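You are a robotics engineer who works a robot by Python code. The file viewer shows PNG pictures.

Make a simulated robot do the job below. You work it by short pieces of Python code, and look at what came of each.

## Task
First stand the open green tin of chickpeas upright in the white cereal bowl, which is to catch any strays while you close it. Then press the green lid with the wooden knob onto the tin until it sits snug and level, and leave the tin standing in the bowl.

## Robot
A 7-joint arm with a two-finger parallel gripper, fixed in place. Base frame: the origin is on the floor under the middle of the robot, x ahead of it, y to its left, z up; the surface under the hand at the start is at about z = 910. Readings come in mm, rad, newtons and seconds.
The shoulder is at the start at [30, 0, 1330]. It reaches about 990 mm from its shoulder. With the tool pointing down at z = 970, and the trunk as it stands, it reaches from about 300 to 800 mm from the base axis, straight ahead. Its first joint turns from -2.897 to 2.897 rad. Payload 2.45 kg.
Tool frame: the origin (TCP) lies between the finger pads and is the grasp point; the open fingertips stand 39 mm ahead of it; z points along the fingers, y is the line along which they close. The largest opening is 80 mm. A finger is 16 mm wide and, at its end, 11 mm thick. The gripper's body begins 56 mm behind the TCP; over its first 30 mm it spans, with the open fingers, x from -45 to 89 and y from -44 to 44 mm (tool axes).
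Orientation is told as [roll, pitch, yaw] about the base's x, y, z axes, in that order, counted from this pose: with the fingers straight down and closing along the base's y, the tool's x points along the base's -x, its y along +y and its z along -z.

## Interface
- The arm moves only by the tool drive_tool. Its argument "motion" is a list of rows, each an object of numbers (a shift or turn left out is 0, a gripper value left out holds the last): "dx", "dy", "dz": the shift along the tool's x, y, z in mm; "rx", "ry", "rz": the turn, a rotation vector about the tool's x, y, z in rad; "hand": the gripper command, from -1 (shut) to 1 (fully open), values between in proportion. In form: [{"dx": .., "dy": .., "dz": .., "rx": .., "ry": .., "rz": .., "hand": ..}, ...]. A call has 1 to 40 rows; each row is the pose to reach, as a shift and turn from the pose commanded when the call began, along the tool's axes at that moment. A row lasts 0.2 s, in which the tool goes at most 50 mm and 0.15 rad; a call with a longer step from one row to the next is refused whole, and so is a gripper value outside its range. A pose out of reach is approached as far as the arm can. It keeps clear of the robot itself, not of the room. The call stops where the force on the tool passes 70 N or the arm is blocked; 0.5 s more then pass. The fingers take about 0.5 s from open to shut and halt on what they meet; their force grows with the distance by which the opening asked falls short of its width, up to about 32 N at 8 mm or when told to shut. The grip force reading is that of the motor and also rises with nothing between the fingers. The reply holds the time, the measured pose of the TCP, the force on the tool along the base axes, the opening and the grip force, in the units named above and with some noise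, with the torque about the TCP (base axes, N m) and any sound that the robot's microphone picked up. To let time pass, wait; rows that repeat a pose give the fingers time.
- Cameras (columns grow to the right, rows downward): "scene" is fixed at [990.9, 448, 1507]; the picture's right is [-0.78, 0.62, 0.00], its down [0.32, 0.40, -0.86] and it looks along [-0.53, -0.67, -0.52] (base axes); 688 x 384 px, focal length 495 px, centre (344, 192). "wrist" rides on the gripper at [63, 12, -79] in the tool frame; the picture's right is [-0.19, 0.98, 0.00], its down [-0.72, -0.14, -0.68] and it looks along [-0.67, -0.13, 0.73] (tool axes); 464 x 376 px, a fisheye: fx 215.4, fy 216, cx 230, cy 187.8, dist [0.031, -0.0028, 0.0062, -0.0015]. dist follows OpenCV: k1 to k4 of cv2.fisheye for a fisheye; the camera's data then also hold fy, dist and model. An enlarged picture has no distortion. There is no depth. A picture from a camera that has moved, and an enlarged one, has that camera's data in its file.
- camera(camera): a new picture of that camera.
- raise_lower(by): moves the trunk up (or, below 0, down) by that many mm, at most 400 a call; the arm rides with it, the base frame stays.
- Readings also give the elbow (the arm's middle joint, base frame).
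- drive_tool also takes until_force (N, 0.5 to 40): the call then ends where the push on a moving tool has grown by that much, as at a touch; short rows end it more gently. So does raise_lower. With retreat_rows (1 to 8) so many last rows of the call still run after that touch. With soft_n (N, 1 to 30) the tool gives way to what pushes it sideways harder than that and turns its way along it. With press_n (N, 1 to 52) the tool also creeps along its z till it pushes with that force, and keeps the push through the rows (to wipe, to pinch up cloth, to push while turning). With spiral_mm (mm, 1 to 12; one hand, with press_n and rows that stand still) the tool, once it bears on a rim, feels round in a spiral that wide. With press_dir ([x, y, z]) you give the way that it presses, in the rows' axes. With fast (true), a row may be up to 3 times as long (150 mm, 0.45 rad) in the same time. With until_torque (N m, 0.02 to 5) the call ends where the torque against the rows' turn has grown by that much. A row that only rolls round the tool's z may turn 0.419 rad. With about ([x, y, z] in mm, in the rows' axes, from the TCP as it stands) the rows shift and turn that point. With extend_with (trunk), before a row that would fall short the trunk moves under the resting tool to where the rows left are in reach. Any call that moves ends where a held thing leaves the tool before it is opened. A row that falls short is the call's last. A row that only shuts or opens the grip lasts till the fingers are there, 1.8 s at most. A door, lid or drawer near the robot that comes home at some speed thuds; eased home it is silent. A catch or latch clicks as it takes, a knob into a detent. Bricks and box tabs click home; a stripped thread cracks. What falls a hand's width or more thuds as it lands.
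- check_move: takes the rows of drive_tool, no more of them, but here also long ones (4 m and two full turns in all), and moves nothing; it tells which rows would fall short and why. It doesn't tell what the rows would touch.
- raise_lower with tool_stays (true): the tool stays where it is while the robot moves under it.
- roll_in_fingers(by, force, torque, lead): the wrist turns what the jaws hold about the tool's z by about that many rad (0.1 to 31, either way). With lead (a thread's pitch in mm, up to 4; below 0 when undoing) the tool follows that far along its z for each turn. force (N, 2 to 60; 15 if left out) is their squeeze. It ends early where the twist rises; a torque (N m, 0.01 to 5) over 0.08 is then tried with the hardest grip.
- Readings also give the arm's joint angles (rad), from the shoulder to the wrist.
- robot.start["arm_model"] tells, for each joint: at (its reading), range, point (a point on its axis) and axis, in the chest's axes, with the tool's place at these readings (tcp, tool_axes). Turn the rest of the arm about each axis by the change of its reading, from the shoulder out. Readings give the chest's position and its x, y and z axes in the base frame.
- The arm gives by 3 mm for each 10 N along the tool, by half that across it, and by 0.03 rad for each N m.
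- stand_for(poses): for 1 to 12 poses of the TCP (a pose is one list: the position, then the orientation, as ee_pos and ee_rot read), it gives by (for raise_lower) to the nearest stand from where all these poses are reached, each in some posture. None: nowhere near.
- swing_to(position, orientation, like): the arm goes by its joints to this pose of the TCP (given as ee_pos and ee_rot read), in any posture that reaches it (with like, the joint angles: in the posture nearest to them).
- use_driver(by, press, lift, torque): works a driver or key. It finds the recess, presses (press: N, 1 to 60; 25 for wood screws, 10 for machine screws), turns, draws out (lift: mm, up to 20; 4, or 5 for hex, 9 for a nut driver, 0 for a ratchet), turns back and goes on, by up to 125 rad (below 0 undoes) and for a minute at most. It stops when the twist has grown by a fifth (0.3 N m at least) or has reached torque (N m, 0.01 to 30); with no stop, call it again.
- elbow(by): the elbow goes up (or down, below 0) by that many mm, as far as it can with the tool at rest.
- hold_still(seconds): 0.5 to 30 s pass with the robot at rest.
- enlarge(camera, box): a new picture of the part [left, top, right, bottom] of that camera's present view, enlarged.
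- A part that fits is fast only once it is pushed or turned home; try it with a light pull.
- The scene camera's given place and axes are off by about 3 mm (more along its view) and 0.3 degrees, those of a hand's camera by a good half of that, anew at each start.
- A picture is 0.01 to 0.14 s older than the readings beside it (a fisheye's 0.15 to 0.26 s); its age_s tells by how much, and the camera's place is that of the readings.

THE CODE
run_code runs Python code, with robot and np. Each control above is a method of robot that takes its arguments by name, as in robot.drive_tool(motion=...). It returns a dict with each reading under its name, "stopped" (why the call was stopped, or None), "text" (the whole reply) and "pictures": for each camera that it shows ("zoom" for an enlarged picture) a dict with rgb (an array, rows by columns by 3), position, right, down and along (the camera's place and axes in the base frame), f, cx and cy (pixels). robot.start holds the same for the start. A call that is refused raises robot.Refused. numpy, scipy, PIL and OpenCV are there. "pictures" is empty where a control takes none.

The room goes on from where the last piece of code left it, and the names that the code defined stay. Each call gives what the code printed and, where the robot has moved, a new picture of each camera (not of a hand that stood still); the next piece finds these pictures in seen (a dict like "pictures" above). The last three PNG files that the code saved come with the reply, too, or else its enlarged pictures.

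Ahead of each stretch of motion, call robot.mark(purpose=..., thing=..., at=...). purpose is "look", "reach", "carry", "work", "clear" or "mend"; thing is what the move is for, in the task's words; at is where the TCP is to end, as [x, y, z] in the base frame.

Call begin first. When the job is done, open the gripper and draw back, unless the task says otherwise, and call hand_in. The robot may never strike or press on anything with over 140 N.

Request:
begin()

```text
The code runs in /workdir/runs/start0.
time: 0.0
ee_pos: [529.7, -103.5, 1237.3]
ee_rot: [0.0, 0.001, -0.001]
wrist_force: [0.2, 1.2, -0.1]
ft_torque: [0.01, 0.01, 0.01]
opening: 80.0
grasp_force: 0.1
joint angles: [0.257, 0.459, 0.065, 1.887, -0.04, 0.796, -0.171]
elbow: [239.0, -52.3, 1677.9]
trunk travel left (down, up): [-358.0, 182.0]
chest position: [0.3, 0.4, 1329.4]
chest axes: [[1.0, 0.0002, -0.0003], [-0.0002, 1.0, 0.0], [0.0003, 0.0, 1.0]]
at 0 s; pictures: scene, wrist
```

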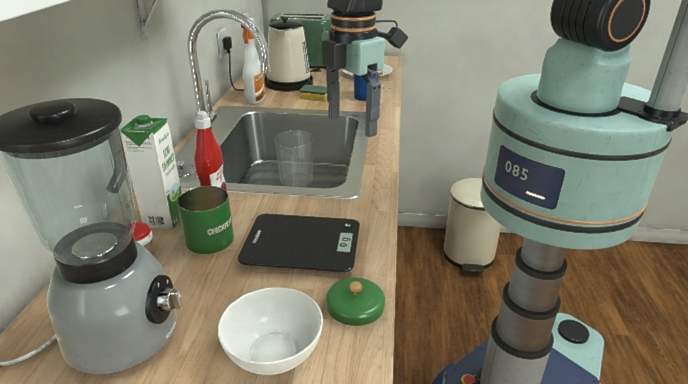

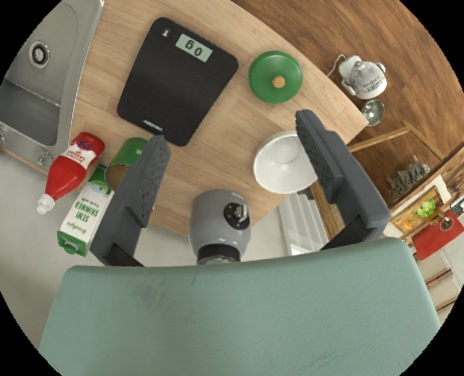

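```python
import numpy as np, cv2
from PIL import Image
print({k:v for k,v in robot.start.items() if k not in('pictures',)})
for k,p in robot.start['pictures'].items():
    print(k,{a:b for a,b in p.items() if a!='rgb'})
def save(p,n): Image.fromarray(p['rgb']).save(n)
Z={}
for n,b in dict(tin=[155,170,265,265],lid=[305,260,405,340],bowl=[205,275,335,384]).items():
    r=robot.enlarge(camera='scene',box=b)
    Z[n]=r['pictures']['zoom']; save(Z[n],n+'.png'); print(n,Z[n]['rgb'].shape,{a:b for a,b in Z[n].items() if a!='rgb'})
```

```text
{'stopped': None, 'text': 'time: 0.0\nee_pos: [529.7, -103.5, 1237.3]\nee_rot: [0.0, 0.001, -0.001]\nwrist_force: [0.2, 1.2, -0.1]\nft_torque: [0.01, 0.01, 0.01]\nopening: 80.0\ngrasp_force: 0.1\njoint angles: [0.257, 0.459, 0.065, 1.887, -0.04, 0.796, -0.171]\nelbow: [239.0, -52.3, 1677.9]\ntrunk travel left (down, up): [-358.0, 182.0]\nchest position: [0.3, 0.4, 1329.4]\nchest axes: [[1.0, 0.0002, -0.0003], [-0.0002, 1.0, 0.0], [0.0003, 0.0, 1.0]]', 'time': 0.0, 'ee_pos': [529.7, -103.5, 1237.3], 'ee_rot': [0.0, 0.001, -0.001], 'wrist_force': [0.2, 1.2, -0.1], 'ft_torque': [0.01, 0.01, 0.01], 'opening': 80.0, 'grasp_force': 0.1, 'joint angles': [0.257, 0.459, 0.065, 1.887, -0.04, 0.796, -0.171], 'elbow': [239.0, -52.3, 1677.9], 'trunk travel left (down, up)': [-358.0, 182.0], 'chest position': [0.3, 0.4, 1329.4], 'chest axes': [[1.0, 0.0002, -0.0003], [-0.0002, 1.0, 0.0], [0.0003, 0.0, 1.0]], 'arm_model': {'at': [0.25639, 0.45955, 0.06475, 1.88705, -0.03979, 0.79587, -0.17087], 'range': [[-2.86234, 2.86234], [-1.46608, 2.05949], [-2.56563, 2.56563], [0.03491, 2.56563], [-2.86234, 2.86234], [-2.00713, 2.00713], [-3.00197, 3.00197]], 'point': [[29.6, 0.0, -172.8], [29.6, 0.0, 0.3], [81.8, -13.7, 109.4], [238.4, -52.1, 346.4], [349.7, -72.9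, 290.8], [529.1, -103.7, 112.8], [529.1, -103.7, 42.8]], 'axis': [[0.0003, 0.0, -1.0], [0.2536, 0.9673, 0.0001], [0.4288, -0.1125, 0.8964], [0.197, 0.98, 0.0288], [0.7045, -0.1211, -0.6993], [0.1697, 0.9855, 0.0004], [0.0005, 0.0003, -1.0]], 'slides': [False, False, False, False, False, False, False], 'tcp': [529.2, -103.6, -90.8], 'tool_axes': [[-1.0, -0.0002, -0.0005], [-0.0002, 1.0, 0.0003], [0.0005, 0.0003, -1.0]]}}
scene {'position': array([ 990.9,  448. , 1507. ]), 'right': array([-0.7816,  0.6237,  0.    ]), 'down': array([ 0.3219,  0.4034, -0.8565]), 'along': array([-0.5342, -0.6695, -0.5162]), 'f': 494.9, 'cx': 344.0, 'cy': 192.0, 'age_s': 0.044}
wrist {'position': array([ 466.3,  -92. , 1317.2]), 'right': array([1.910e-01, 9.816e-01, 2.000e-04]), 'down': array([ 0.7186, -0.14  ,  0.6811]), 'along': array([ 0.6686, -0.13  , -0.7322]), 'f': 215.4, 'cx': 230.0, 'cy': 187.8, 'fy': 216.0, 'dist': array([ 0.031 , -0.0028,  0.0062, -0.0015]), 'model': 'fisheye', 'age_s': 0.239}
tin (384, 688, 3) {'position': array([ 990.9,  448. , 1507. ]), 'right': array([-0.7816,  0.6237,  0.    ]), 'down': array([ 0.3219,  0.4034, -0.8565]), 'along': array([-0.5342, -0.6695, -0.5162]), 'f': 2000.3, 'cx': 885.6, 'cy': 88.9, 'age_s': 0.044}
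lid (384, 688, 3) {'position': array([ 990.9,  448. , 1507. ]), 'right': array([-0.7816,  0.6237,  0.    ]), 'down': array([ 0.3219,  0.4034, -0.8565]), 'along': array([-0.5342, -0.6695, -0.5162]), 'f': 2375.3, 'cx': 291.2, 'cy': -326.4, 'age_s': 0.044}
bowl (384, 688, 3) {'position': array([ 990.9,  448. , 1507. ]), 'right': array([-0.7816,  0.6237,  0.    ]), 'down': array([ 0.3219,  0.4034, -0.8565]), 'along': array([-0.5342, -0.6695, -0.5162]), 'f': 1743.4, 'cx': 604.7, 'cy': -292.4, 'age_s': 0.044}
at 0 s; pictures: tin.png, lid.png, bowl.png
```

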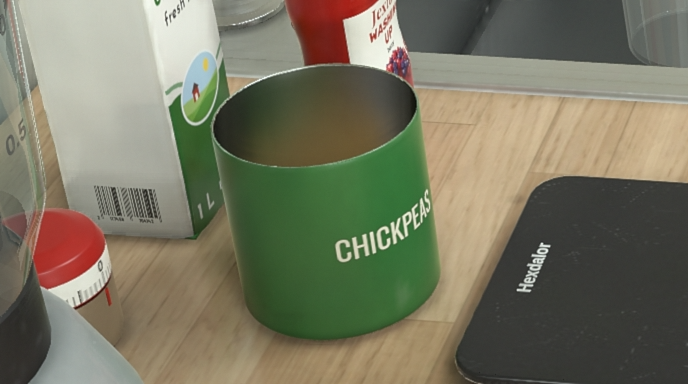

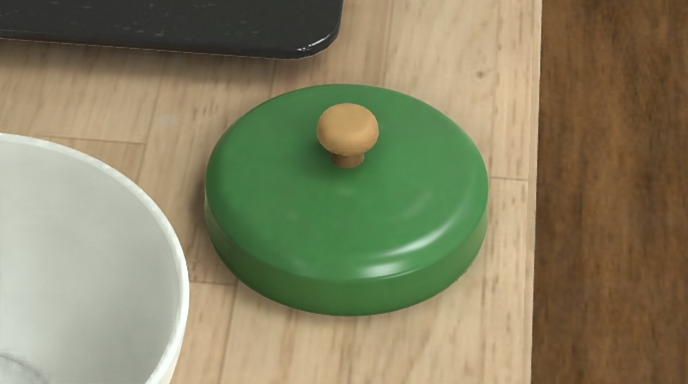

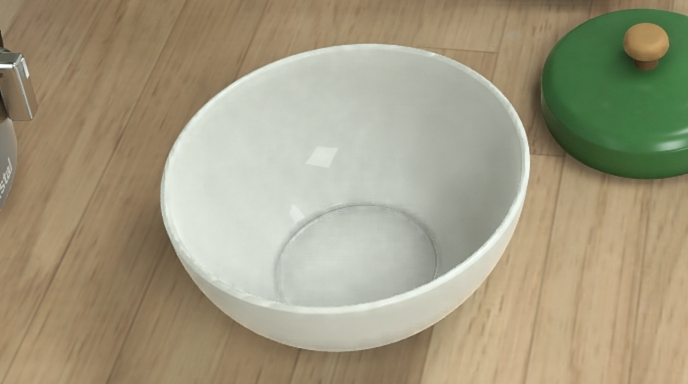

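```python
W={}
for n,b in dict(tin=[85,120,175,205],lid=[238,42,315,112],bowl=[245,120,330,205]).items():
    r=robot.enlarge(camera='wrist',box=b)
    W[n]=r['pictures']['zoom']; save(W[n],'w'+n+'.png'); print(n,W[n]['rgb'].shape,{a:b for a,b in W[n].items() if a!='rgb'})
```

```text
tin (464, 464, 3) {'position': array([ 466.3,  -92. , 1317.2]), 'right': array([1.910e-01, 9.816e-01, 2.000e-04]), 'down': array([ 0.7186, -0.14  ,  0.6811]), 'along': array([ 0.6686, -0.13  , -0.7322]), 'f': 841.7, 'cx': 683.5, 'cy': 352.2, 'age_s': 0.239}
lid (464, 464, 3) {'position': array([ 466.3,  -92. , 1317.2]), 'right': array([1.910e-01, 9.816e-01, 2.000e-04]), 'down': array([ 0.7186, -0.14  ,  0.6811]), 'along': array([ 0.6686, -0.13  , -0.7322]), 'f': 990.4, 'cx': -28.5, 'cy': 825.1, 'age_s': 0.239}
bowl (464, 464, 3) {'position': array([ 466.3,  -92. , 1317.2]), 'right': array([1.910e-01, 9.816e-01, 2.000e-04]), 'down': array([ 0.7186, -0.14  ,  0.6811]), 'along': array([ 0.6686, -0.13  , -0.7322]), 'f': 1044.9, 'cx': -73.3, 'cy': 368.5, 'age_s': 0.239}
at 0 s; pictures: wtin.png, wlid.png, wbowl.png
```

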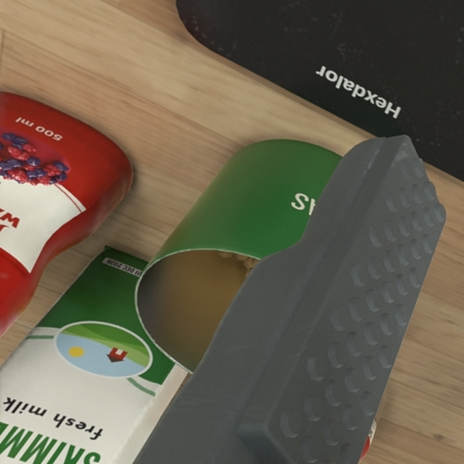

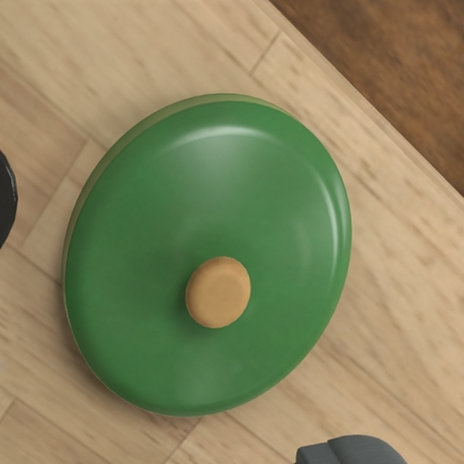

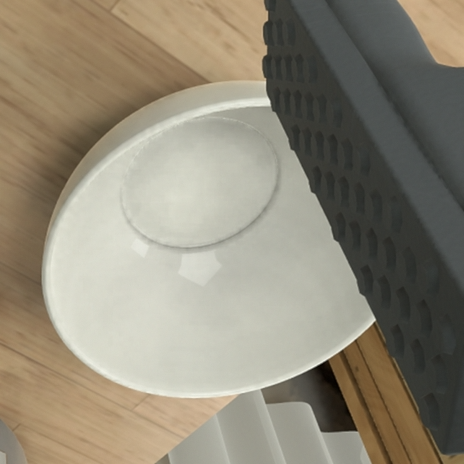

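```python
from scipy.optimize import least_squares
def ray(p,u,v):
    if p.get('model')=='fisheye':
        K=np.array([[p['f'],0,p['cx']],[0,p['fy'],p['cy']],[0,0,1]])
        x,y=cv2.fisheye.undistortPoints(np.array([[[u,v]]],float),K,np.array(p['dist']))[0,0]
    else: x,y=(u-p['cx'])/p['f'],(v-p['cy'])/p['f']
    d=np.array(p['along'])+x*np.array(p['right'])+y*np.array(p['down'])
    return np.array(p['position'],float),d/np.linalg.norm(d)
def onz(p,u,v,z):
    o,d=ray(p,u,v); return o+d*(z-o[2])/d[2]
def proj(p,P):
    P=np.atleast_2d(P)-p['position']
    c=np.stack([P@p['right'],P@p['down'],P@p['along']],1)
    if p.get('model')=='fisheye':
        r=np.hypot(c[:,0],c[:,1]); th=np.arctan2(r,c[:,2]); k=p['dist']
        td=th*(1+k[0]*th**2+k[1]*th**4+k[2]*th**6+k[3]*th**8)
        return np.stack([p['cx']+p['f']*td*c[:,0]/r,p['cy']+p['fy']*td*c[:,1]/r],1)
    return np.stack([p['cx']+p['f']*c[:,0]/c[:,2],p['cy']+p['f']*c[:,1]/c[:,2]],1)
def tri(obs):
    A=np.zeros((3,3));b=np.zeros(3);rs=[]
    for p,u,v in obs:
        o,d=ray(p,u,v);M=np.eye(3)-np.outer(d,d);A+=M;b+=M@o;rs.append((M,o))
    X=np.linalg.solve(A,b); return X,[np.linalg.norm(M@(X-o)) for M,o in rs]
def fitc(obs,x0,fixz=None):
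    def res(x):
        z=x[3] if fixz is None else fixz
        return [np.hypot(*(onz(p,u,v,z)[:2]-x[:2]))-x[2] for p,pts in obs for u,v in pts]
    s=least_squares(res,x0); return s.x.round(1),np.round(s.fun,1)
print('knob',tri([(Z['lid'],348,124),(W['lid'],219,293)]))
tin_s=[(212,128),(232,97),(275,74),(335,64),(385,71),(417,100),(400,134),(360,158),(295,169),(240,159)]
tin_w=[(135,297),(146,268),(175,252),(210,249),(250,257),(145,331),(165,354),(190,371)]
print('tin rim',fitc([(Z['tin'],tin_s),(W['tin'],tin_w)],[650,-300,40,1000]))
print('tin base',fitc([(Z['tin'],[(250,312),(280,332),(325,339),(380,330),(420,308),(439,280)]),(W['tin'],[(240,150),(270,140),(305,142),(338,154)])],[650,-300,40,910]))
bowl_s=[(161,195),(185,127),(260,67),(360,43),(450,58),(510,105),(530,165),(500,240),(420,294),(320,315),(230,297),(180,255)]
bowl_w=[(42,275),(55,215),(100,155),(170,112),(250,97),(55,330),(110,381),(195,398),(290,378),(370,325)]
print('bowl rim',fitc([(Z['bowl'],bowl_s),(W['bowl'],bowl_w)],[650,0,70,970]))
bb_s=[(277,270),(295,232),(330,210),(365,204),(410,215),(437,255)]
bb_w=[(122,205),(140,235),(185,248),(240,233),(272,200),(278,165),(255,128)]
print('bowl floor',fitc([(Z['bowl'],bb_s),(W['bowl'],bb_w)],[650,0,30,915]))
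print('lid base',fitc([(Z['lid'],[(207,225),(235,275),(290,306),(355,315),(420,301),(470,265),(487,225)]),(W['lid'],[(65,250),(80,195),(120,140),(170,104),(225,93)])],[550,0,40,910]))
```

```text
knob (array([580.80720756, -29.32886167, 943.88376831]), [np.float64(3.0481232783476924), np.float64(3.0481232783477923)])
tin rim (array([ 695.8, -362.1,   48. , 1000.4]), array([-0.7, -1.3, -0.6, -0.5, -0.2,  0.5,  0.4,  1.5,  0.2, -1.2,  0.2,
       -0. , -0.4, -0.7, -1. ,  1.2,  1.5,  1. ]))
tin base (array([-479978.4,  696477.5,  846077.7,    1463. ]), array([ 3.6,  1.9,  0.2, -1.4, -2.2, -2. , -7.3, -1.2,  3.1,  5.2]))
bowl rim (array([749.1, -23.5,  75.7, 972. ]), array([ 0.9,  1.1,  0.9,  0.1, -0.7, -1.9, -1.5, -1.2, -2. , -0.8,  0.7,
        0.7, -2.4, -0.6,  1.7,  3.1,  2.5, -2.3, -1.1, -0.3,  0.9,  2.1]))
bowl floor (array([749. , -22. ,  35.2, 913.8]), array([ 1.5,  2.3,  1.8,  0.5, -1.2, -3.2, -1.3, -1.6, -2.4, -0.7,  0.9,
        1.3,  2.1]))
lid base (array([581.5, -30.8,  51.2, 904.2]), array([ 0.8,  1.2,  0.8,  0.1, -1. , -1.7, -2.3, -3.1, -1.2,  0.4,  2.5,
        3.6]))
at 0 s; pictures: none, as the robot has not moved
```

```python
def topdown(p,z,xr=(400,1000),yr=(-600,150),s=1.2):
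    xs=np.arange(xr[1],xr[0],-1/s); ys=np.arange(yr[1],yr[0],-1/s)
    X,Y=np.meshgrid(xs,ys,indexing='ij')
    uv=proj(p,np.stack([X.ravel(),Y.ravel(),np.full(X.size,z)],1)).astype(np.float32)
    im=cv2.remap(p['rgb'],uv[:,0].reshape(X.shape),uv[:,1].reshape(X.shape),cv2.INTER_CUBIC)
    for x in range(int(np.ceil(xr[0]/100))*100,xr[1],100):
        r=int((xr[1]-x)*s); cv2.line(im,(0,r),(im.shape[1],r),(0,0,255),1); cv2.putText(im,str(x),(2,r-2),0,0.45,(255,255,0),1)
    for y in range(int(np.ceil(yr[0]/100))*100,yr[1],100):
        c=int((yr[1]-y)*s); cv2.line(im,(c,0),(c,im.shape[0]),(0,0,255),1); cv2.putText(im,str(y),(c+2,12),0,0.45,(255,255,0),1)
    return im
S0=robot.start['pictures']
Image.fromarray(topdown(S0['wrist'],908)).save('td.png')
r=robot.enlarge(camera='scene',box=[0,70,300,290]); Z['nb']=r['pictures']['zoom']; save(Z['nb'],'nb.png')
r=robot.enlarge(camera='wrist',box=[25,115,175,265]); W['nb']=r['pictures']['zoom']; save(W['nb'],'wnb.png')
```

```text
at 0 s; pictures: td.png, nb.png, wnb.png
```

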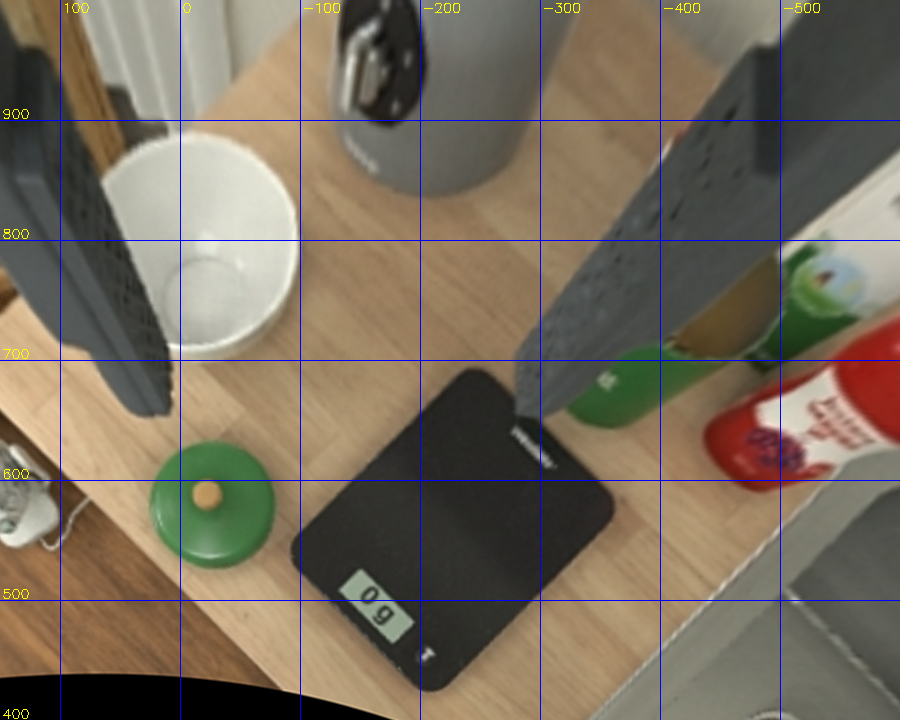

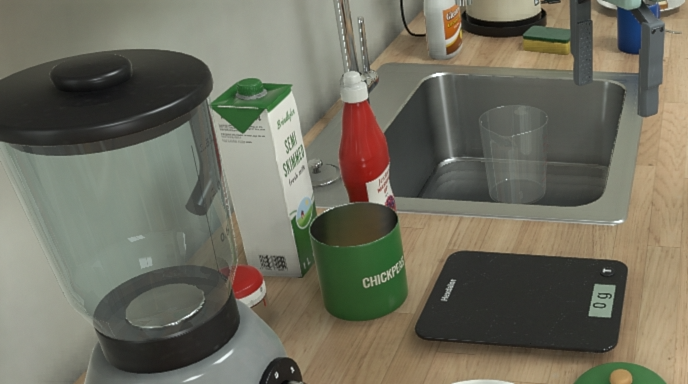

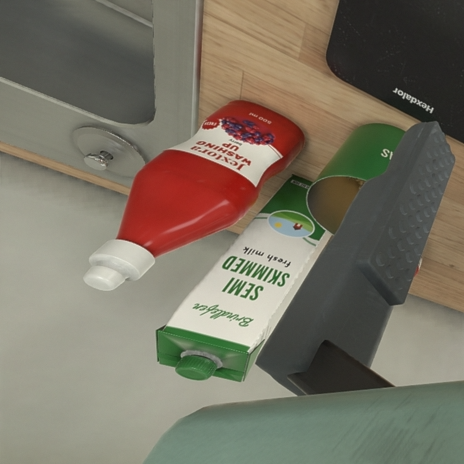

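```python
print('bottle top',tri([(Z['nb'],352,74),(W['nb'],99,282)]))
print('milk cap',tri([(Z['nb'],250,84),(W['nb'],194,370)]))
print('milk corners',onz(Z['nb'],303,277,908),onz(Z['nb'],245,275,908), onz(W['nb'],293,174,908))
print('milk top corner',tri([(Z['nb'],269,110),(W['nb'],250,352)]),tri([(Z['nb'],292,86),(W['nb'],158,330)]))
print('blender base',onz(S0['scene'],115,374,908),onz(S0['scene'],177,330,908),onz(S0['scene'],57,345,908))
for z in (1200,1250,1300): print(z,onz(S0['scene'],55,122,z),onz(S0['scene'],121,115,z))
from scipy.spatial.transform import Rotation as Rot
R0=np.diag([-1.,1,-1])
def Rof(rpy): return Rot.from_euler('xyz',rpy).as_matrix()@R0
def rpyof(R): return Rot.from_matrix(R@R0).as_euler('xyz')
tin=np.array([696,-362.]); bowl=np.array([749,-23.])
for yaw in (-0.8,-0.4,0,0.3,0.6,0.9,1.2,1.57):
    ydir=Rof([0,0,yaw])[:2,1]
    g=tin+48*ydir; b=bowl+48*ydir
    try: r=robot.stand_for(poses=[[*g,1000,0,0,yaw],[*g,1100,0,0,yaw],[*b,1100,0,0,yaw],[*b,1010,0,0,yaw],[581,-30,965,0,0,yaw],[*bowl,1090,0,0,yaw]])
    except Exception as e: r={'text':str(e)}
    print(yaw,g,b,r['text'])
```

```text
bottle top (array([ 627.50329167, -472.5548706 , 1127.88788355]), [np.float64(2.0334605131172756), np.float64(2.0334605131174137)])
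milk cap (array([ 738.44872827, -488.45992624, 1138.6674093 ]), [np.float64(1.6586033399967683), np.float64(1.6586033399971198)])
milk corners [ 741.68068804 -434.65376871  908.        ] [ 794.46116747 -482.06849124  908.        ] [ 689.7375258  -483.96630001  908.        ]
milk top corner (array([ 738.55887994, -439.20100537, 1125.48880994]), [np.float64(2.3193470930093336), np.float64(2.319347093009297)]) (array([ 692.85920284, -491.20849648, 1124.47711994]), [np.float64(2.6252991516340085), np.float64(2.6252991516343105)])
blender base [ 951.86946691 -135.55527944  908.        ] [ 847.54600458 -160.87453535  908.        ] [1005.14897387 -247.24831358  908.        ]
1200 [ 895.07467549 -399.64767812 1200.        ] [ 804.82908347 -364.35567064 1200.        ]
1250 [ 910.68140586 -261.59431034 1250.        ] [ 835.133793   -232.05018682 1250.        ]
1300 [ 926.28813624 -123.54094257 1300.        ] [ 865.43850253  -99.744703   1300.        ]
-0.8 [ 730.43309236 -328.55807795] [783.43309236  10.44192205] by: None
-0.4 [ 714.69208043 -317.78907229] [767.69208043  21.21092771] by: None
0 [ 696. -314.] [749.  25.] by: -100.0
0.3 [ 681.81503008 -316.14384852] [734.81503008  22.85615148] by: 0.0
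0.6 [ 668.89716128 -322.38389048] [721.89716128  16.61610952] by: 0.0
0.9 [ 658.40030834 -332.16272152] [711.40030834   6.83727848] by: 0.0
1.2 [ 651.26212387 -344.60682779] [704.26212387  -5.60682779] by: 0.0
1.57 [ 648.00001522 -361.96177632] [701.00001522 -22.96177632] by: 0.0
at 0 s; pictures: scene, wrist
```

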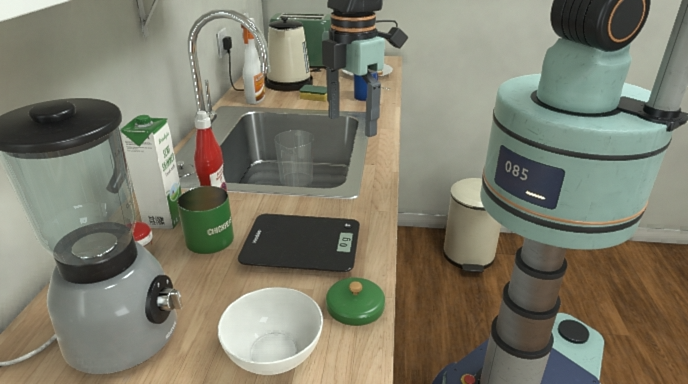

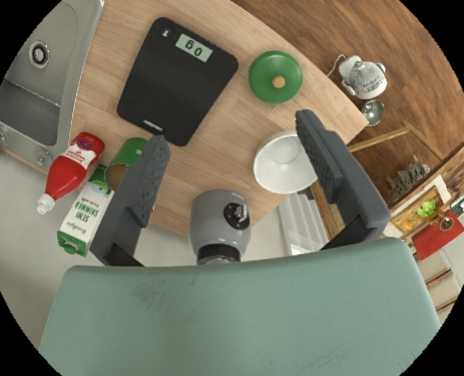

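```python
from scipy.spatial.transform import Slerp
from math import comb
ST={'p':np.array(robot.start['ee_pos']),'R':Rof(robot.start['ee_rot']),'hand':1.0}
LOG=[]
def hcmd(mm): return mm/40-1
def show(r):
    print({k:r.get(k) for k in('time','stopped','ee_pos','ee_rot','wrist_force','ft_torque','opening','grasp_force')})
    for l in r['text'].split('\n'):
        if not l.startswith(('time','ee_','wrist_f','ft_','opening','grasp_f','joint a','elbow','trunk t','chest')): print('  ',l)
def torows(poses):
    rows=[]
    for P,R,h in poses:
        d=ST['R'].T@(P-ST['p']); rv=Rot.from_matrix(ST['R'].T@R).as_rotvec()
        row=dict(dx=d[0],dy=d[1],dz=d[2],rx=rv[0],ry=rv[1],rz=rv[2])
        if h is not None: row['hand']=h
        rows.append({k:float(round(v,4)) for k,v in row.items()})
    return rows
def plan(ctrl,R1=None,hand=None,step=32,nmin=3,hspan=(0,1)):
    C=np.array([ST['p']]+[np.array(c,float) for c in ctrl]); n=len(C)-1
    t=np.linspace(0,1,400); B=sum(comb(n,i)*((1-t)**(n-i)*t**i)[:,None]*C[i] for i in range(n+1))
    L=np.r_[0,np.cumsum(np.linalg.norm(np.diff(B,axis=0),axis=1))]
    R1=ST['R'] if R1 is None else R1
    ang=Rot.from_matrix(ST['R'].T@R1).magnitude()
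    N=int(max(nmin,np.ceil(1.5*L[-1]/step),np.ceil(1.5*ang/0.12)))
    sl=Slerp([0,1],Rot.from_matrix([ST['R'],R1])); out=[]
    for k in range(1,N+1):
        u=k/N; s=3*u*u-2*u**3
        P=np.array([np.interp(s*L[-1],L,B[:,j]) for j in range(3)])
        h=None
        if hand is not None and u>=hspan[0]: h=hand
        out.append((P,sl(min(s,1)).as_matrix(),h))
    return out
def run(poses,**kw):
    r=robot.drive_tool(motion=torows(poses),**kw); LOG.append(r); show(r)
    if r['stopped'] or 'press_n' in kw or 'soft_n' in kw:
        ST['p']=np.array(r['ee_pos']); ST['R']=Rof(r['ee_rot'])
    else: ST['p'],ST['R']=poses[-1][0].copy(),poses[-1][1].copy()
    return r
YAW=0.6; Rg=Rof([0,0,YAW]); g=tin+47.5*Rg[:2,1]
ps=plan([[g[0]-15,g[1]+25,1190],[*g,1075]],Rg,hand=hcmd(36),step=42,hspan=(0.4,1))
print(len(ps),robot.check_move(motion=torows(ps))['text'])
robot.mark(purpose='reach',thing='open green tin of chickpeas',at=[float(g[0]),float(g[1]),1000.])
r=run(ps)
```

```text
12 every row is in reach
{'time': 3.0, 'stopped': None, 'ee_pos': [670.0, -323.1, 1075.0], 'ee_rot': [-0.002, -0.006, 0.605], 'wrist_force': [-0.3, 0.3, 0.4], 'ft_torque': [-0.03, -0.03, 0.03], 'opening': 35.6, 'grasp_force': 0.0}
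   joints allow a turn about the tool's z of: [4.538, -2.269]
at 3 s; pictures: scene, wrist
```

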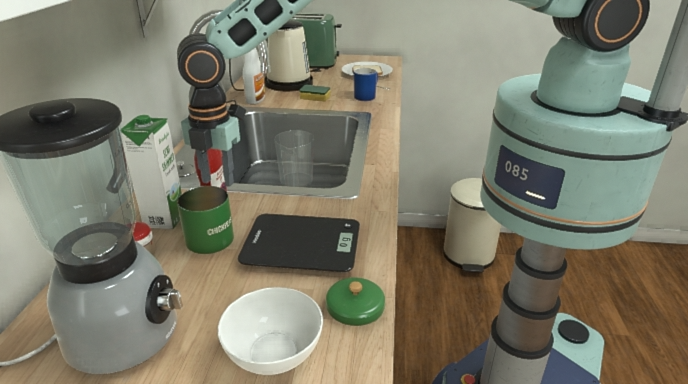

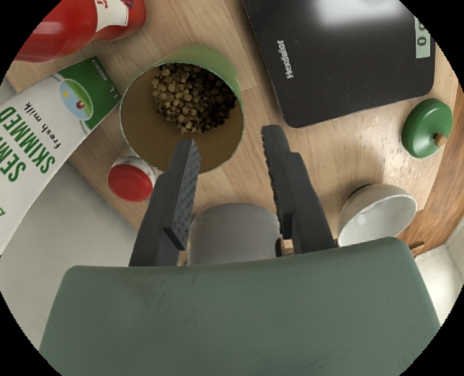

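```python
def enl(cam,box,name=None):
    p=robot.enlarge(camera=cam,box=box)['pictures']['zoom']
    if name: save(p,name+'.png')
    return p
W1={'full':seen['wrist']}
W1['tin']=enl('wrist',[110,38,255,183],'a'); W1['bowl']=enl('wrist',[330,170,425,255],'b'); W1['lid']=enl('wrist',[392,90,462,165],'c')
Z1=enl('scene',[150,130,270,260])
print({a:b for a,b in W1['tin'].items() if a!='rgb'})
```

```text
{'position': array([ 610.9, -348.5, 1153.5]), 'right': array([-3.991e-01,  9.169e-01,  2.000e-04]), 'down': array([0.6684, 0.2908, 0.6846]), 'along': array([ 0.6277,  0.2733, -0.7288]), 'f': 515.7, 'cx': 387.5, 'cy': 475.2, 'age_s': 0.24}
at 3 s; pictures: a.png, b.png, c.png
```

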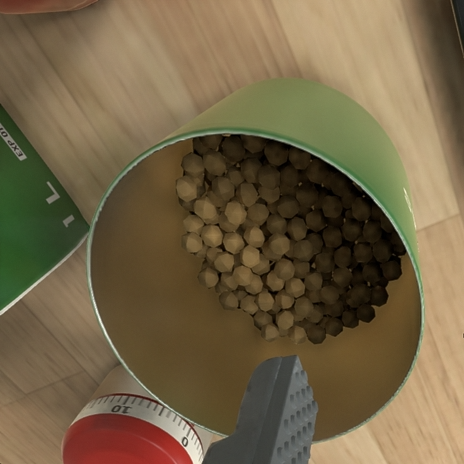

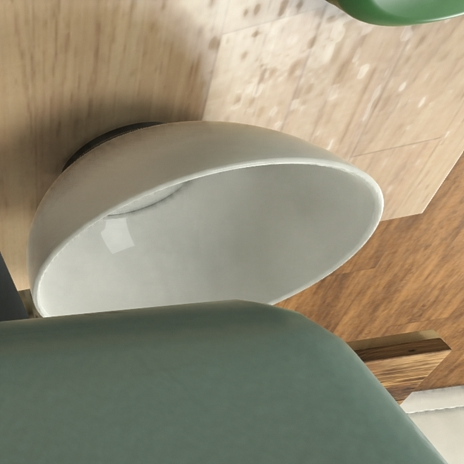

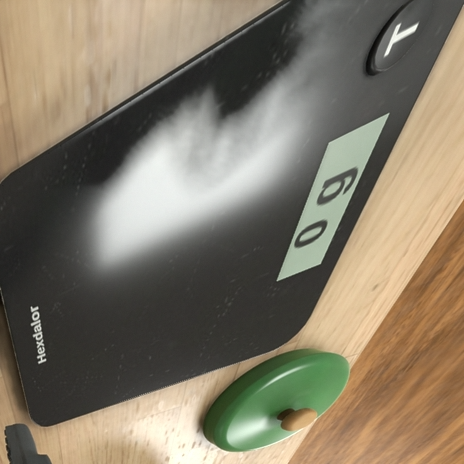

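```python
tin_w1=[(87,255),(95,213),(120,175),(160,145),(215,130),(270,135),(325,157),(375,198),(408,247),(424,310),(414,365),(380,410),(335,436),(215,433),(150,393),(110,343),(92,296)]
print('w1 only',[ (z,fitc([(W1['tin'],tin_w1)],[690,-360,48],fixz=z)[0]) for z in (995,1000,1005,1010)])
print('w0+w1',fitc([(W1['tin'],tin_w1),(W['tin'],tin_w)],[690,-360,48,1000]))
print('s+w1',fitc([(W1['tin'],tin_w1),(Z['tin'],tin_s)],[690,-360,48,1000]))
print('s only',[ (z,fitc([(Z['tin'],tin_s)],[690,-360,48],fixz=z)[0]) for z in (995,1000,1005,1010)])
print('knob w0+w1',tri([(W['lid'],218,292),(W1['lid'],299,419)]))
bowl_w1=[(33,295),(55,250),(105,211),(170,180),(240,162),(300,158),(355,169),(383,200),(365,240),(320,280),(280,301)]
print('bowl w0+w1',fitc([(W1['bowl'],bowl_w1),(W['bowl'],bowl_w)],[750,-20,75,970]))
base1=[(225,97),(250,83),(285,77),(320,84),(355,103),(385,135)]
for z in (900,905,910,915): print(z,[round(float(np.hypot(*(onz(W1['tin'],u,v,z)[:2]-[697,-361]))),1) for u,v in base1])
```

```text
w1 only [(995, array([ 700.3, -355. ,   53.2])), (1000, array([ 697.5, -354.8,   51.5])), (1005, array([ 694.6, -354.6,   49.9])), (1010, array([ 691.8, -354.4,   48.2]))]
w0+w1 (array([ 692.4, -354.4,   48.5, 1008.7]), array([ 0.1,  0.2, -0.2, -0.2, -0.1, -0.1, -0.1, -0.1,  0.1,  0.4,  0.4,
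       -0.2, -0.3,  0.5,  0.5,  0.2, -0.1,  0.3,  0.7,  0.5, -0.1, -1. ,
        0.4, -0.2, -1.5]))
s+w1 (array([ 695.7, -355.1,   49.2, 1004. ]), array([ 0.6,  0.8,  0.6,  0.8,  1.2,  1.3,  1.5,  1.6,  1.8,  2. ,  1.8,
        0.9,  0.5,  0.7,  0.6,  0.4,  0.2,  0.2, -0.6, -0.9, -2.2, -3.3,
       -3.5, -3.3, -1.3, -1.2, -1.2]))
s only [(995, array([ 692.1, -369.9,   48.3])), (1000, array([ 695. , -361.9,   47.8])), (1005, array([ 697.9, -353.9,   47.4])), (1010, array([ 700.8, -345.9,   46.9]))]
knob w0+w1 (array([576.7249458 , -28.43677923, 949.26360805]), [np.float64(0.1420344822991374), np.float64(0.14203448229927762)])
bowl w0+w1 (array([742.6, -22.8,  74.7, 979.3]), array([ 0.9, -0.3, -0.4,  0.2, -0.4, -1.2, -1.6, -1. , -1.5,  0.7,  0.9,
       -0.9,  0.4,  1.9,  2.4,  1. , -0.6,  0.1, -0.1, -0.2, -0.1]))
900 [47.1, 48.2, 49.7, 51.0, 52.6, 54.0]
905 [47.1, 48.6, 50.3, 51.7, 53.2, 54.5]
910 [47.2, 49.0, 50.9, 52.4, 53.9, 55.1]
915 [47.4, 49.4, 51.5, 53.1, 54.6, 55.6]
at 3 s; pictures: none, as the robot has not moved
```

```python
tin=np.array([693,-354.5]); g=tin+47.7*Rg[:2,1]
robot.mark(purpose='reach',thing='open green tin of chickpeas',at=[float(g[0]),float(g[1]),1007.])
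ps=plan([[*g,1060],[*g,1007]],step=25)
ps+= [(ps[-1][0],Rg,-1.0)]
r=run(ps)
```

```text
{'time': 6.1, 'stopped': None, 'ee_pos': [665.7, -313.1, 1006.8], 'ee_rot': [0.002, -0.004, 0.603], 'wrist_force': [-0.3, -0.3, -2.9], 'ft_torque': [0.1, 0.06, 0.02], 'opening': 4.0, 'grasp_force': 29.7}
   joints allow a turn about the tool's z of: [4.538, -2.269]
at 6 s; pictures: scene, wrist
```

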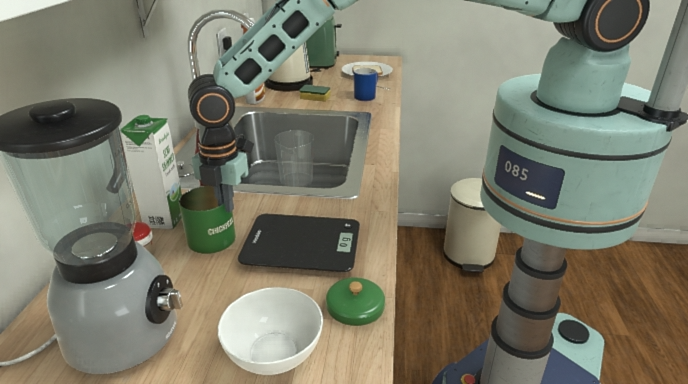

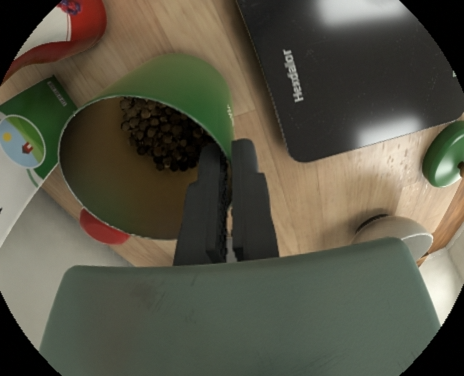

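```python
W2={'full':seen['wrist']}; r2=LOG[-1]
W2['tin']=enl('wrist',[50,45,260,255],'a')
Z2=enl('scene',[160,165,270,265],'b')
Image.fromarray(cv2.resize(seen['wrist']['rgb'][40:270,40:290],None,fx=4,fy=4,interpolation=cv2.INTER_CUBIC)).save('c.png')
```

```text
at 6 s; pictures: a.png, b.png, c.png
```

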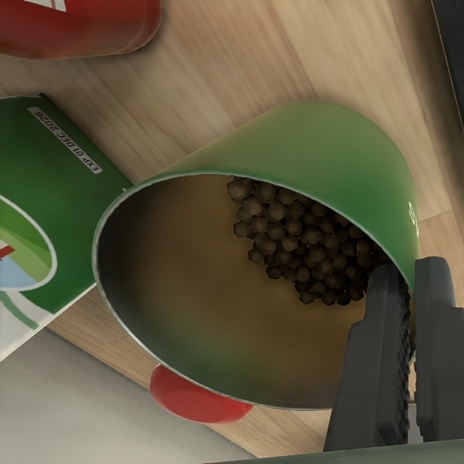

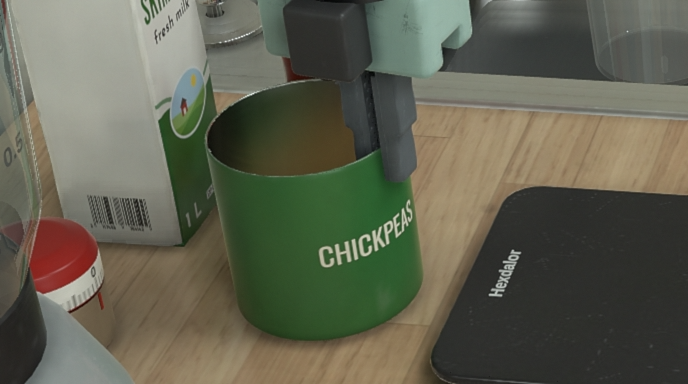

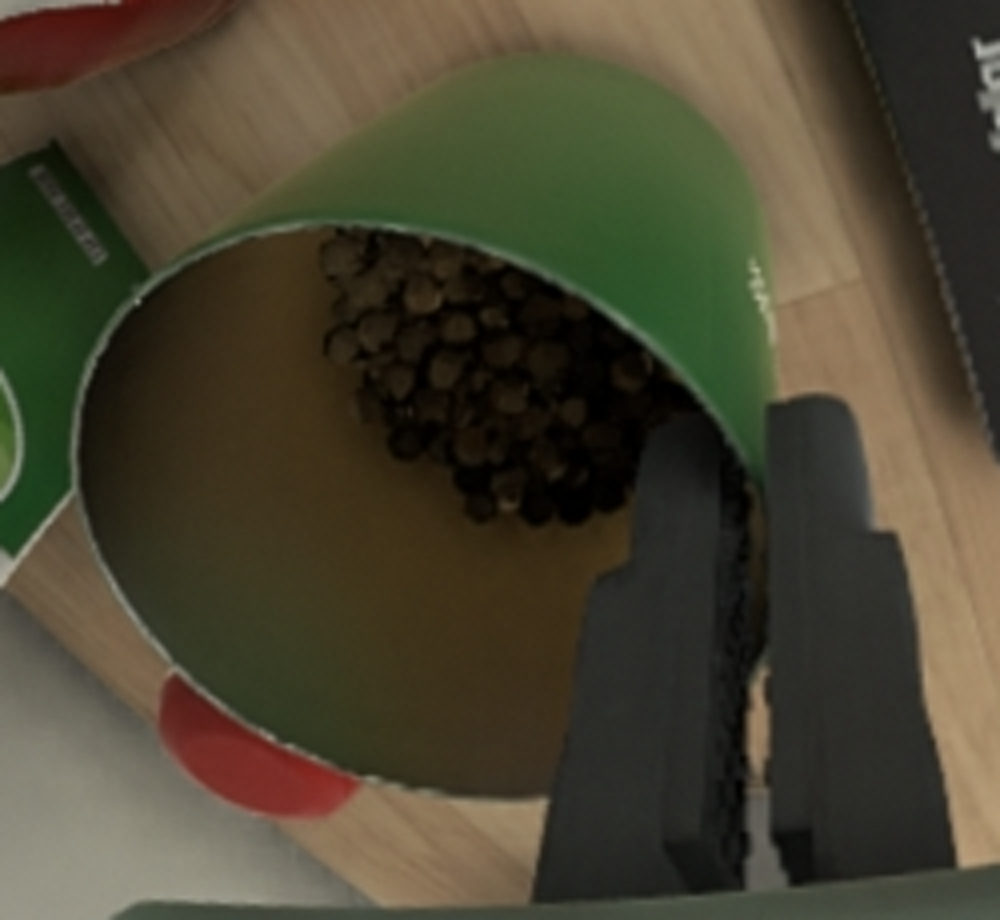

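```python
def toolT(r): return np.array(r['ee_pos']),Rof(r['ee_rot'])
P2,R2=toolT(r2)
for z in (0,10,20,30,39):
    pts=np.array([[8,2,z],[8,13,z],[-8,13,z],[-8,2,z]])@R2.T+P2
    print(z,proj(W2['tin'],pts).round(0).tolist(),proj(Z2,pts).round(0).tolist())
tin_w2=[(92,255),(99,222),(122,194),(160,176),(205,171),(255,177),(305,193),(350,219),(385,250),(408,283),(100,293),(122,327),(160,363),(205,388),(255,404),(315,410)]
for z in (990,995,1000,1005,1010):
    x,e=fitc([(W2['tin'],tin_w2)],[690,-360,48],fixz=z); print(z,x,R2.T@(np.r_[x[:2],z]-P2),e)
tin_s2=[(206,141),(222,111),(265,88),(325,79),(232,170),(285,177),(340,168),(378,150)]
print('s',[ (z,fitc([(Z2,tin_s2)],[690,-360,48],fixz=z)[0]) for z in (995,1000,1005,1010)])
```

```text
0 [[413.0, 292.0], [449.0, 286.0], [454.0, 325.0], [422.0, 329.0]] [[406.0, 130.0], [426.0, 133.0], [410.0, 150.0], [390.0, 146.0]]
10 [[413.0, 273.0], [446.0, 268.0], [452.0, 306.0], [421.0, 311.0]] [[408.0, 147.0], [428.0, 150.0], [413.0, 167.0], [393.0, 163.0]]
20 [[413.0, 258.0], [444.0, 252.0], [449.0, 289.0], [421.0, 294.0]] [[410.0, 164.0], [430.0, 167.0], [415.0, 184.0], [395.0, 180.0]]
30 [[413.0, 244.0], [442.0, 238.0], [447.0, 275.0], [420.0, 279.0]] [[413.0, 180.0], [432.0, 184.0], [417.0, 201.0], [397.0, 197.0]]
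39 [[413.0, 233.0], [440.0, 228.0], [445.0, 263.0], [420.0, 267.0]] [[415.0, 195.0], [434.0, 199.0], [419.0, 216.0], [400.0, 212.0]]
990 [ 709.3 -356.6   60.2] [-11.17378281 -60.58807528  16.72368715] [-0.2 -0.1  0.   0.1 -0.1 -0.2 -0.  -0.   0.1  0.3  0.1 -0.1  0.5  0.1
 -0.5  0. ]
995 [ 703.9 -355.7   57. ] [ -7.25657352 -56.77435124  11.71559565] [-0.1 -0.1  0.   0.1 -0.1 -0.2 -0.  -0.   0.1  0.2  0.1 -0.   0.5  0.1
 -0.5  0. ]
1000 [ 698.4 -354.8   53.8] [ -3.2570011  -52.90391507   6.70728813] [-0.1 -0.1  0.   0.1 -0.1 -0.2 -0.  -0.   0.1  0.2  0.1 -0.   0.5  0.1
 -0.5  0. ]
1005 [ 692.9 -353.9   50.6] [  0.74257132 -49.0334789    1.6989806 ] [-0.1 -0.1  0.   0.1 -0.1 -0.2 -0.  -0.   0.1  0.2  0.1 -0.   0.4  0.1
 -0.4  0. ]
1010 [ 687.4 -352.9   47.4] [  4.68543261 -45.08067954  -3.30893535] [-0.1 -0.1  0.   0.  -0.1 -0.2 -0.  -0.   0.1  0.2  0.1 -0.   0.4  0.
 -0.4  0. ]
s [(995, array([ 689.3, -369.8,   48.1])), (1000, array([ 692.2, -361.8,   47.6])), (1005, array([ 695.2, -353.9,   47.2])), (1010, array([ 698.1, -345.9,   46.7]))]
at 6 s; pictures: none, as the robot has not moved
```

```python
bowl=np.array([744,-23.]); off=np.array([2.5,-46.3,0]); b=bowl-(Rg@off)[:2]
ps=plan([[*g,1120],[*(g+0.15*(b-g)),1125],[*b,1100]],step=36)
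print([p[0].round() .tolist() for p in ps]); print(robot.check_move(motion=torows(ps))['text'])
robot.mark(purpose='carry',thing='open green tin of chickpeas',at=[float(b[0]),float(b[1]),1018.])
r=run(ps)
```

```text
[[666.0, -315.0, 1011.0], [666.0, -315.0, 1022.0], [666.0, -313.0, 1040.0], [667.0, -308.0, 1063.0], [670.0, -293.0, 1086.0], [674.0, -267.0, 1102.0], [679.0, -234.0, 1109.0], [685.0, -200.0, 1112.0], [690.0, -165.0, 1112.0], [696.0, -130.0, 1111.0], [701.0, -97.0, 1109.0], [706.0, -66.0, 1107.0], [711.0, -39.0, 1105.0], [715.0, -16.0, 1103.0], [717.0, 1.0, 1101.0], [719.0, 13.0, 1100.0], [720.0, 17.0, 1100.0]]
every row is in reach
{'time': 10.1, 'stopped': None, 'ee_pos': [721.4, 16.1, 1101.8], 'ee_rot': [0.002, -0.004, 0.603], 'wrist_force': [-0.1, -0.8, -2.6], 'ft_torque': [0.12, 0.06, -0.01], 'opening': 4.0, 'grasp_force': 30.4}
   joints allow a turn about the tool's z of: [4.014, -2.967]
at 10 s; pictures: scene, wrist
```

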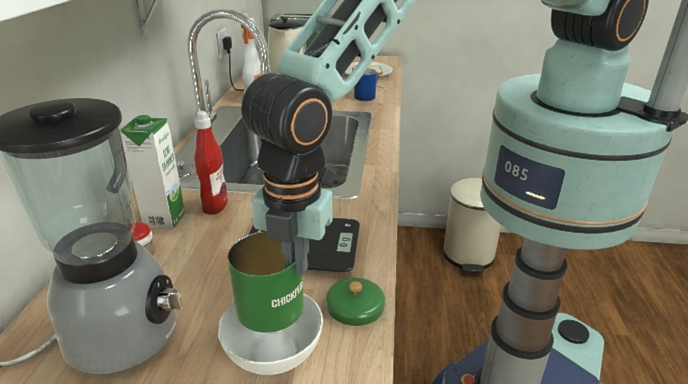

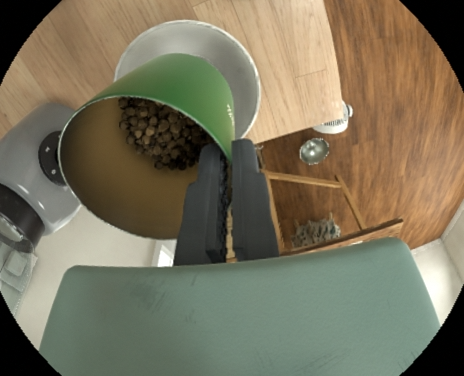

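```python
W3={'full':seen['wrist']}; r3=LOG[-1]
W3['bowl']=enl('wrist',[105,5,270,170],'a')
W3['tin']=enl('wrist',[50,45,260,255],'b')
Z3=enl('scene',[200,222,345,380],'c')
```

```text
at 10 s; pictures: a.png, b.png, c.png
```

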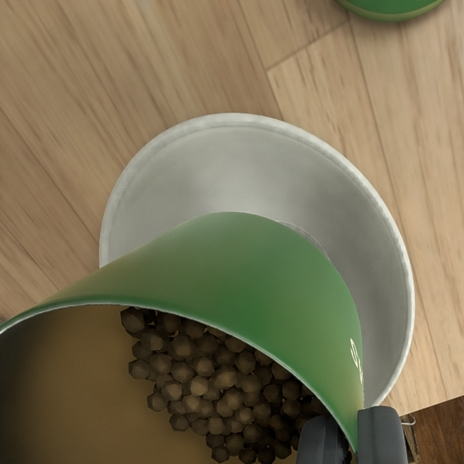

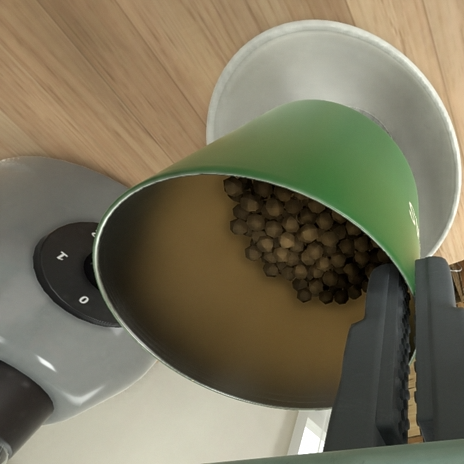

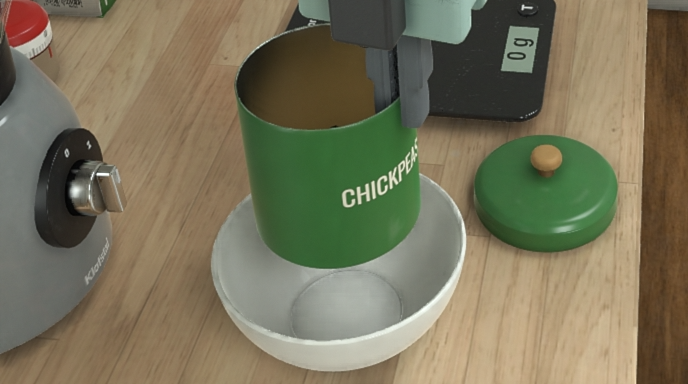

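```python
from scipy.ndimage import map_coordinates, gaussian_filter
def corr(p,e):
    # e: shift (camera axes) and small turn (camera axes)
    A=np.stack([p['right'],p['down'],p['along']],1); q=dict(p)
    q['position']=p['position']+A@e[:3]; B=A@Rot.from_rotvec(e[3:]).as_matrix()
    q['right'],q['down'],q['along']=B.T; return q
def circ(c,r,n=(0,0,1),N=360):
    n=np.array(n,float); n/=np.linalg.norm(n); a=np.cross([0,1,0],n); a/=np.linalg.norm(a); b_=np.cross(n,a)
    t=np.linspace(0,2*np.pi,N,endpoint=False); return np.array(c)+r*(np.cos(t)[:,None]*a+np.sin(t)[:,None]*b_)
def cres(p,pts,c,r,n=(0,0,1)):
    uv=proj(p,circ(c,r,n)); T=np.roll(uv,-1,0)-np.roll(uv,1,0); T/=np.linalg.norm(T,axis=1)[:,None]
    pts=np.array(pts,float); i=np.argmin(((pts[:,None]-uv[None])**2).sum(2),1); d=pts-uv[i]
    return d[:,0]*T[i,1]-d[:,1]*T[i,0]
def snap(p,pts,w=4):
    pts=np.array(pts,float); im=gaussian_filter(p['rgb'].astype(float),(1,1,0)); out=[]
    gx=np.gradient(im,axis=1); gy=np.gradient(im,axis=0); G=np.sqrt((gx**2+gy**2).sum(2))
    for u,v in pts:
        x0,y0=int(u),int(v); sl=(slice(max(y0-5,0),y0+6),slice(max(x0-5,0),x0+6))
        J=np.array([[(gx[sl]**2).sum(),(gx[sl]*gy[sl]).sum()],[(gx[sl]*gy[sl]).sum(),(gy[sl]**2).sum()]])
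        n=np.linalg.eigh(J)[1][:,1]; s=np.linspace(-w,w,41)
        gv=map_coordinates(G,[v+s*n[1],u+s*n[0]],order=3); k=s[np.argmax(gv)]; out.append((u+k*n[0],v+k*n[1]))
    return np.array(out)
O=dict(
 bowl3=snap(W3['bowl'],[(99,255),(105,207),(130,160),(170,127),(230,112),(290,122),(345,157),(388,208),(411,268),(413,325),(398,375)]),
 bowl0=snap(W['bowl'],[(44,300),(55,330),(78,359),(110,381),(150,394),(195,398),(290,378),(345,346),(370,325)]),
 bowl1=snap(W1['bowl'],[(383,200),(378,223),(365,242),(345,262),(320,280),(290,297)]),
 bowls=snap(Z['bowl'],[(161,195),(168,155),(185,127),(220,92),(260,67),(310,49),(360,43),(410,47),(450,58),(485,79),(510,105),(526,138),(530,165)]),
 base3w=snap(W3['bowl'],[(205,214),(230,211),(260,216),(290,229),(318,251),(340,276)]),
 base3s=snap(Z3,[(270,249),(290,262),(325,268),(360,264),(390,252),(410,233)]),
 base0s=snap(Z['tin'],[(255,318),(280,332),(325,339),(380,330),(420,308),(436,288)]),
 base0w=snap(W['tin'],[(250,144),(270,140),(305,142),(338,154)]),
 base1w=snap(W1['tin'],[(250,83),(285,77),(320,84),(355,103),(380,128)]),
 rim3s=np.array([(235,88),(245,60),(280,35),(325,24),(245,110),(275,126),(315,130),(355,124),(385,110)],float),
 rim3w=np.array(tin_w2,float))
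def model(x):
    es,ew=x[:6],x[6:12]; rt,h,zc=x[12:15]; t0=x[15:17]; bw=x[17:21]; t3=x[21:24]; n3=np.r_[x[24:26],1]; n3=n3/np.linalg.norm(n3); kn=x[26:29]
    pe=x[29:].reshape(-1,6)
    s=lambda p:corr(p,es); w=lambda p,i:corr(corr(p,ew),pe[i])
    R=[cres(w(W3['bowl'],2),O['bowl3'],bw[:3],bw[3]),cres(w(W['bowl'],0),O['bowl0'],bw[:3],bw[3]),cres(w(W1['bowl'],1),O['bowl1'],bw[:3],bw[3]+0.5),cres(s(Z['bowl']),O['bowls'],bw[:3],bw[3]),
       cres(s(Z['tin']),tin_s,[*t0,zc+h],rt),cres(w(W['tin'],0),tin_w,[*t0,zc+h],rt),cres(w(W1['tin'],1),tin_w1,[*t0,zc+h],rt),
       cres(s(Z['tin']),O['base0s'],[*t0,zc],rt),cres(w(W['tin'],0),O['base0w'],[*t0,zc],rt),cres(w(W1['tin'],1),O['base1w'],[*t0,zc],rt),
       cres(s(Z3),O['rim3s'],t3,rt,n3),cres(w(W3['tin'],2),O['rim3w'],t3,rt,n3),cres(s(Z3),O['base3s'],t3-h*n3,rt,n3),cres(w(W3['bowl'],2),O['base3w'],t3-h*n3,rt,n3),
       (proj(s(Z['lid']),kn)[0]-[348,129])/1.5,(proj(w(W['lid'],0),kn)[0]-[218,292])/1.5,(proj(w(W1['lid'],1),kn)[0]-[299,419])/1.5]
    pri=[es/np.r_[3,3,5,[0.005]*3],ew/np.r_[[1.8]*3,[0.003]*3],(pe/np.r_[[0.4]*3,[0.0015]*3]).ravel()]
    return R,pri
x0=np.r_[np.zeros(12),48,98,910,693,-354.5,744,-23,978,75,746,-24,1103,0,0,577,-28,948,np.zeros(18)]
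sol=least_squares(lambda x:np.concatenate(sum(model(x),[])),x0,x_scale='jac',loss='soft_l1')
x=sol.x; np.set_printoptions(suppress=True,precision=4,linewidth=150)
sd=np.sqrt(np.diag(np.linalg.inv(sol.jac.T@sol.jac)))
for n,a,c in [('es',0,6),('ew',6,12),('r,h,zc',12,15),('t0',15,17),('bowl',17,21),('t3',21,24),('n3',24,26),('knob',26,29)]: print(n,x[a:c],'+-',sd[a:c])
print([round(float(np.sqrt((e**2).mean())),1) for e in model(x)[0]])
ES,EW=x[:6],x[6:12]
print('tin bottom',x[21:24]-x[13]*np.r_[x[24:26],1])
```

```text
es [ 3.0998 -3.2525  1.1185  0.0044  0.001  -0.0037] +- [2.0113 2.7196 2.4726 0.0022 0.0019 0.0027]
ew [-0.702   0.7     2.3075 -0.0024  0.0023 -0.001 ] +- [1.3991 1.7229 2.3381 0.0019 0.0021 0.0019]
r,h,zc [ 47.4064  97.892  913.161 ] +- [0.2002 0.4509 2.691 ]
t0 [ 692.657 -353.221] +- [1.6876 1.5072]
bowl [744.8359 -22.5281 979.7164  74.6996] +- [1.5967 1.2167 2.6525 0.3267]
t3 [ 743.972   -23.9113 1105.677 ] +- [1.5782 1.2845 2.4865]
n3 [ 0.0058 -0.0076] +- [0.0027 0.0039]
knob [578.8463 -29.568  950.6337] +- [1.5143 1.3336 2.7449]
[1.4, 0.4, 0.3, 0.7, 0.6, 0.6, 0.6, 0.4, 0.2, 0.5, 0.6, 0.4, 0.1, 0.4, 0.1, 0.2, 0.5]
tin bottom [ 743.407   -23.1661 1007.785 ]
at 10 s; pictures: none, as the robot has not moved
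```

```python
b=np.array([722.0,17.5]); Rp=Rof([-0.005,-0.006,YAW])
robot.mark(purpose='carry',thing='open green tin of chickpeas',at=[722.,17.5,1018.])
r=run(plan([[*b,1080],[*b,1034]],Rp,step=22))
ps=[(np.r_[b,1034-1.2*k],Rp,None) for k in range(1,22)]
if not r['stopped']: r=run(ps,until_force=2.0)
Z4=enl('scene',[200,240,345,384],'a')
```

```text
{'time': 11.6, 'stopped': None, 'ee_pos': [722.2, 17.9, 1037.1], 'ee_rot': [-0.002, -0.009, 0.596], 'wrist_force': [-0.4, -0.5, -2.7], 'ft_torque': [0.07, 0.08, 0.02], 'opening': 4.0, 'grasp_force': 30.0}
   joints allow a turn about the tool's z of: [4.014, -2.967]
{'time': 14.1, 'stopped': "stopped in row 10: the force on the tool changed by as much as was asked; the commanded pose now lies on the row's line, as far along as the tool got", 'ee_pos': [722.0, 18.7, 1026.8], 'ee_rot': [-0.002, -0.007, 0.596], 'wrist_force': [0.7, 0.2, -3.7], 'ft_torque': [0.11, 0.11, -0.03], 'opening': 4.0, 'grasp_force': 30.4}
   joints allow a turn about the tool's z of: [4.014, -2.967]
   stopped in row 10: the force on the tool changed by as much as was asked; the commanded pose now lies on the row's line, as far along as the tool got
at 14 s; pictures: scene, wrist, a.png
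```

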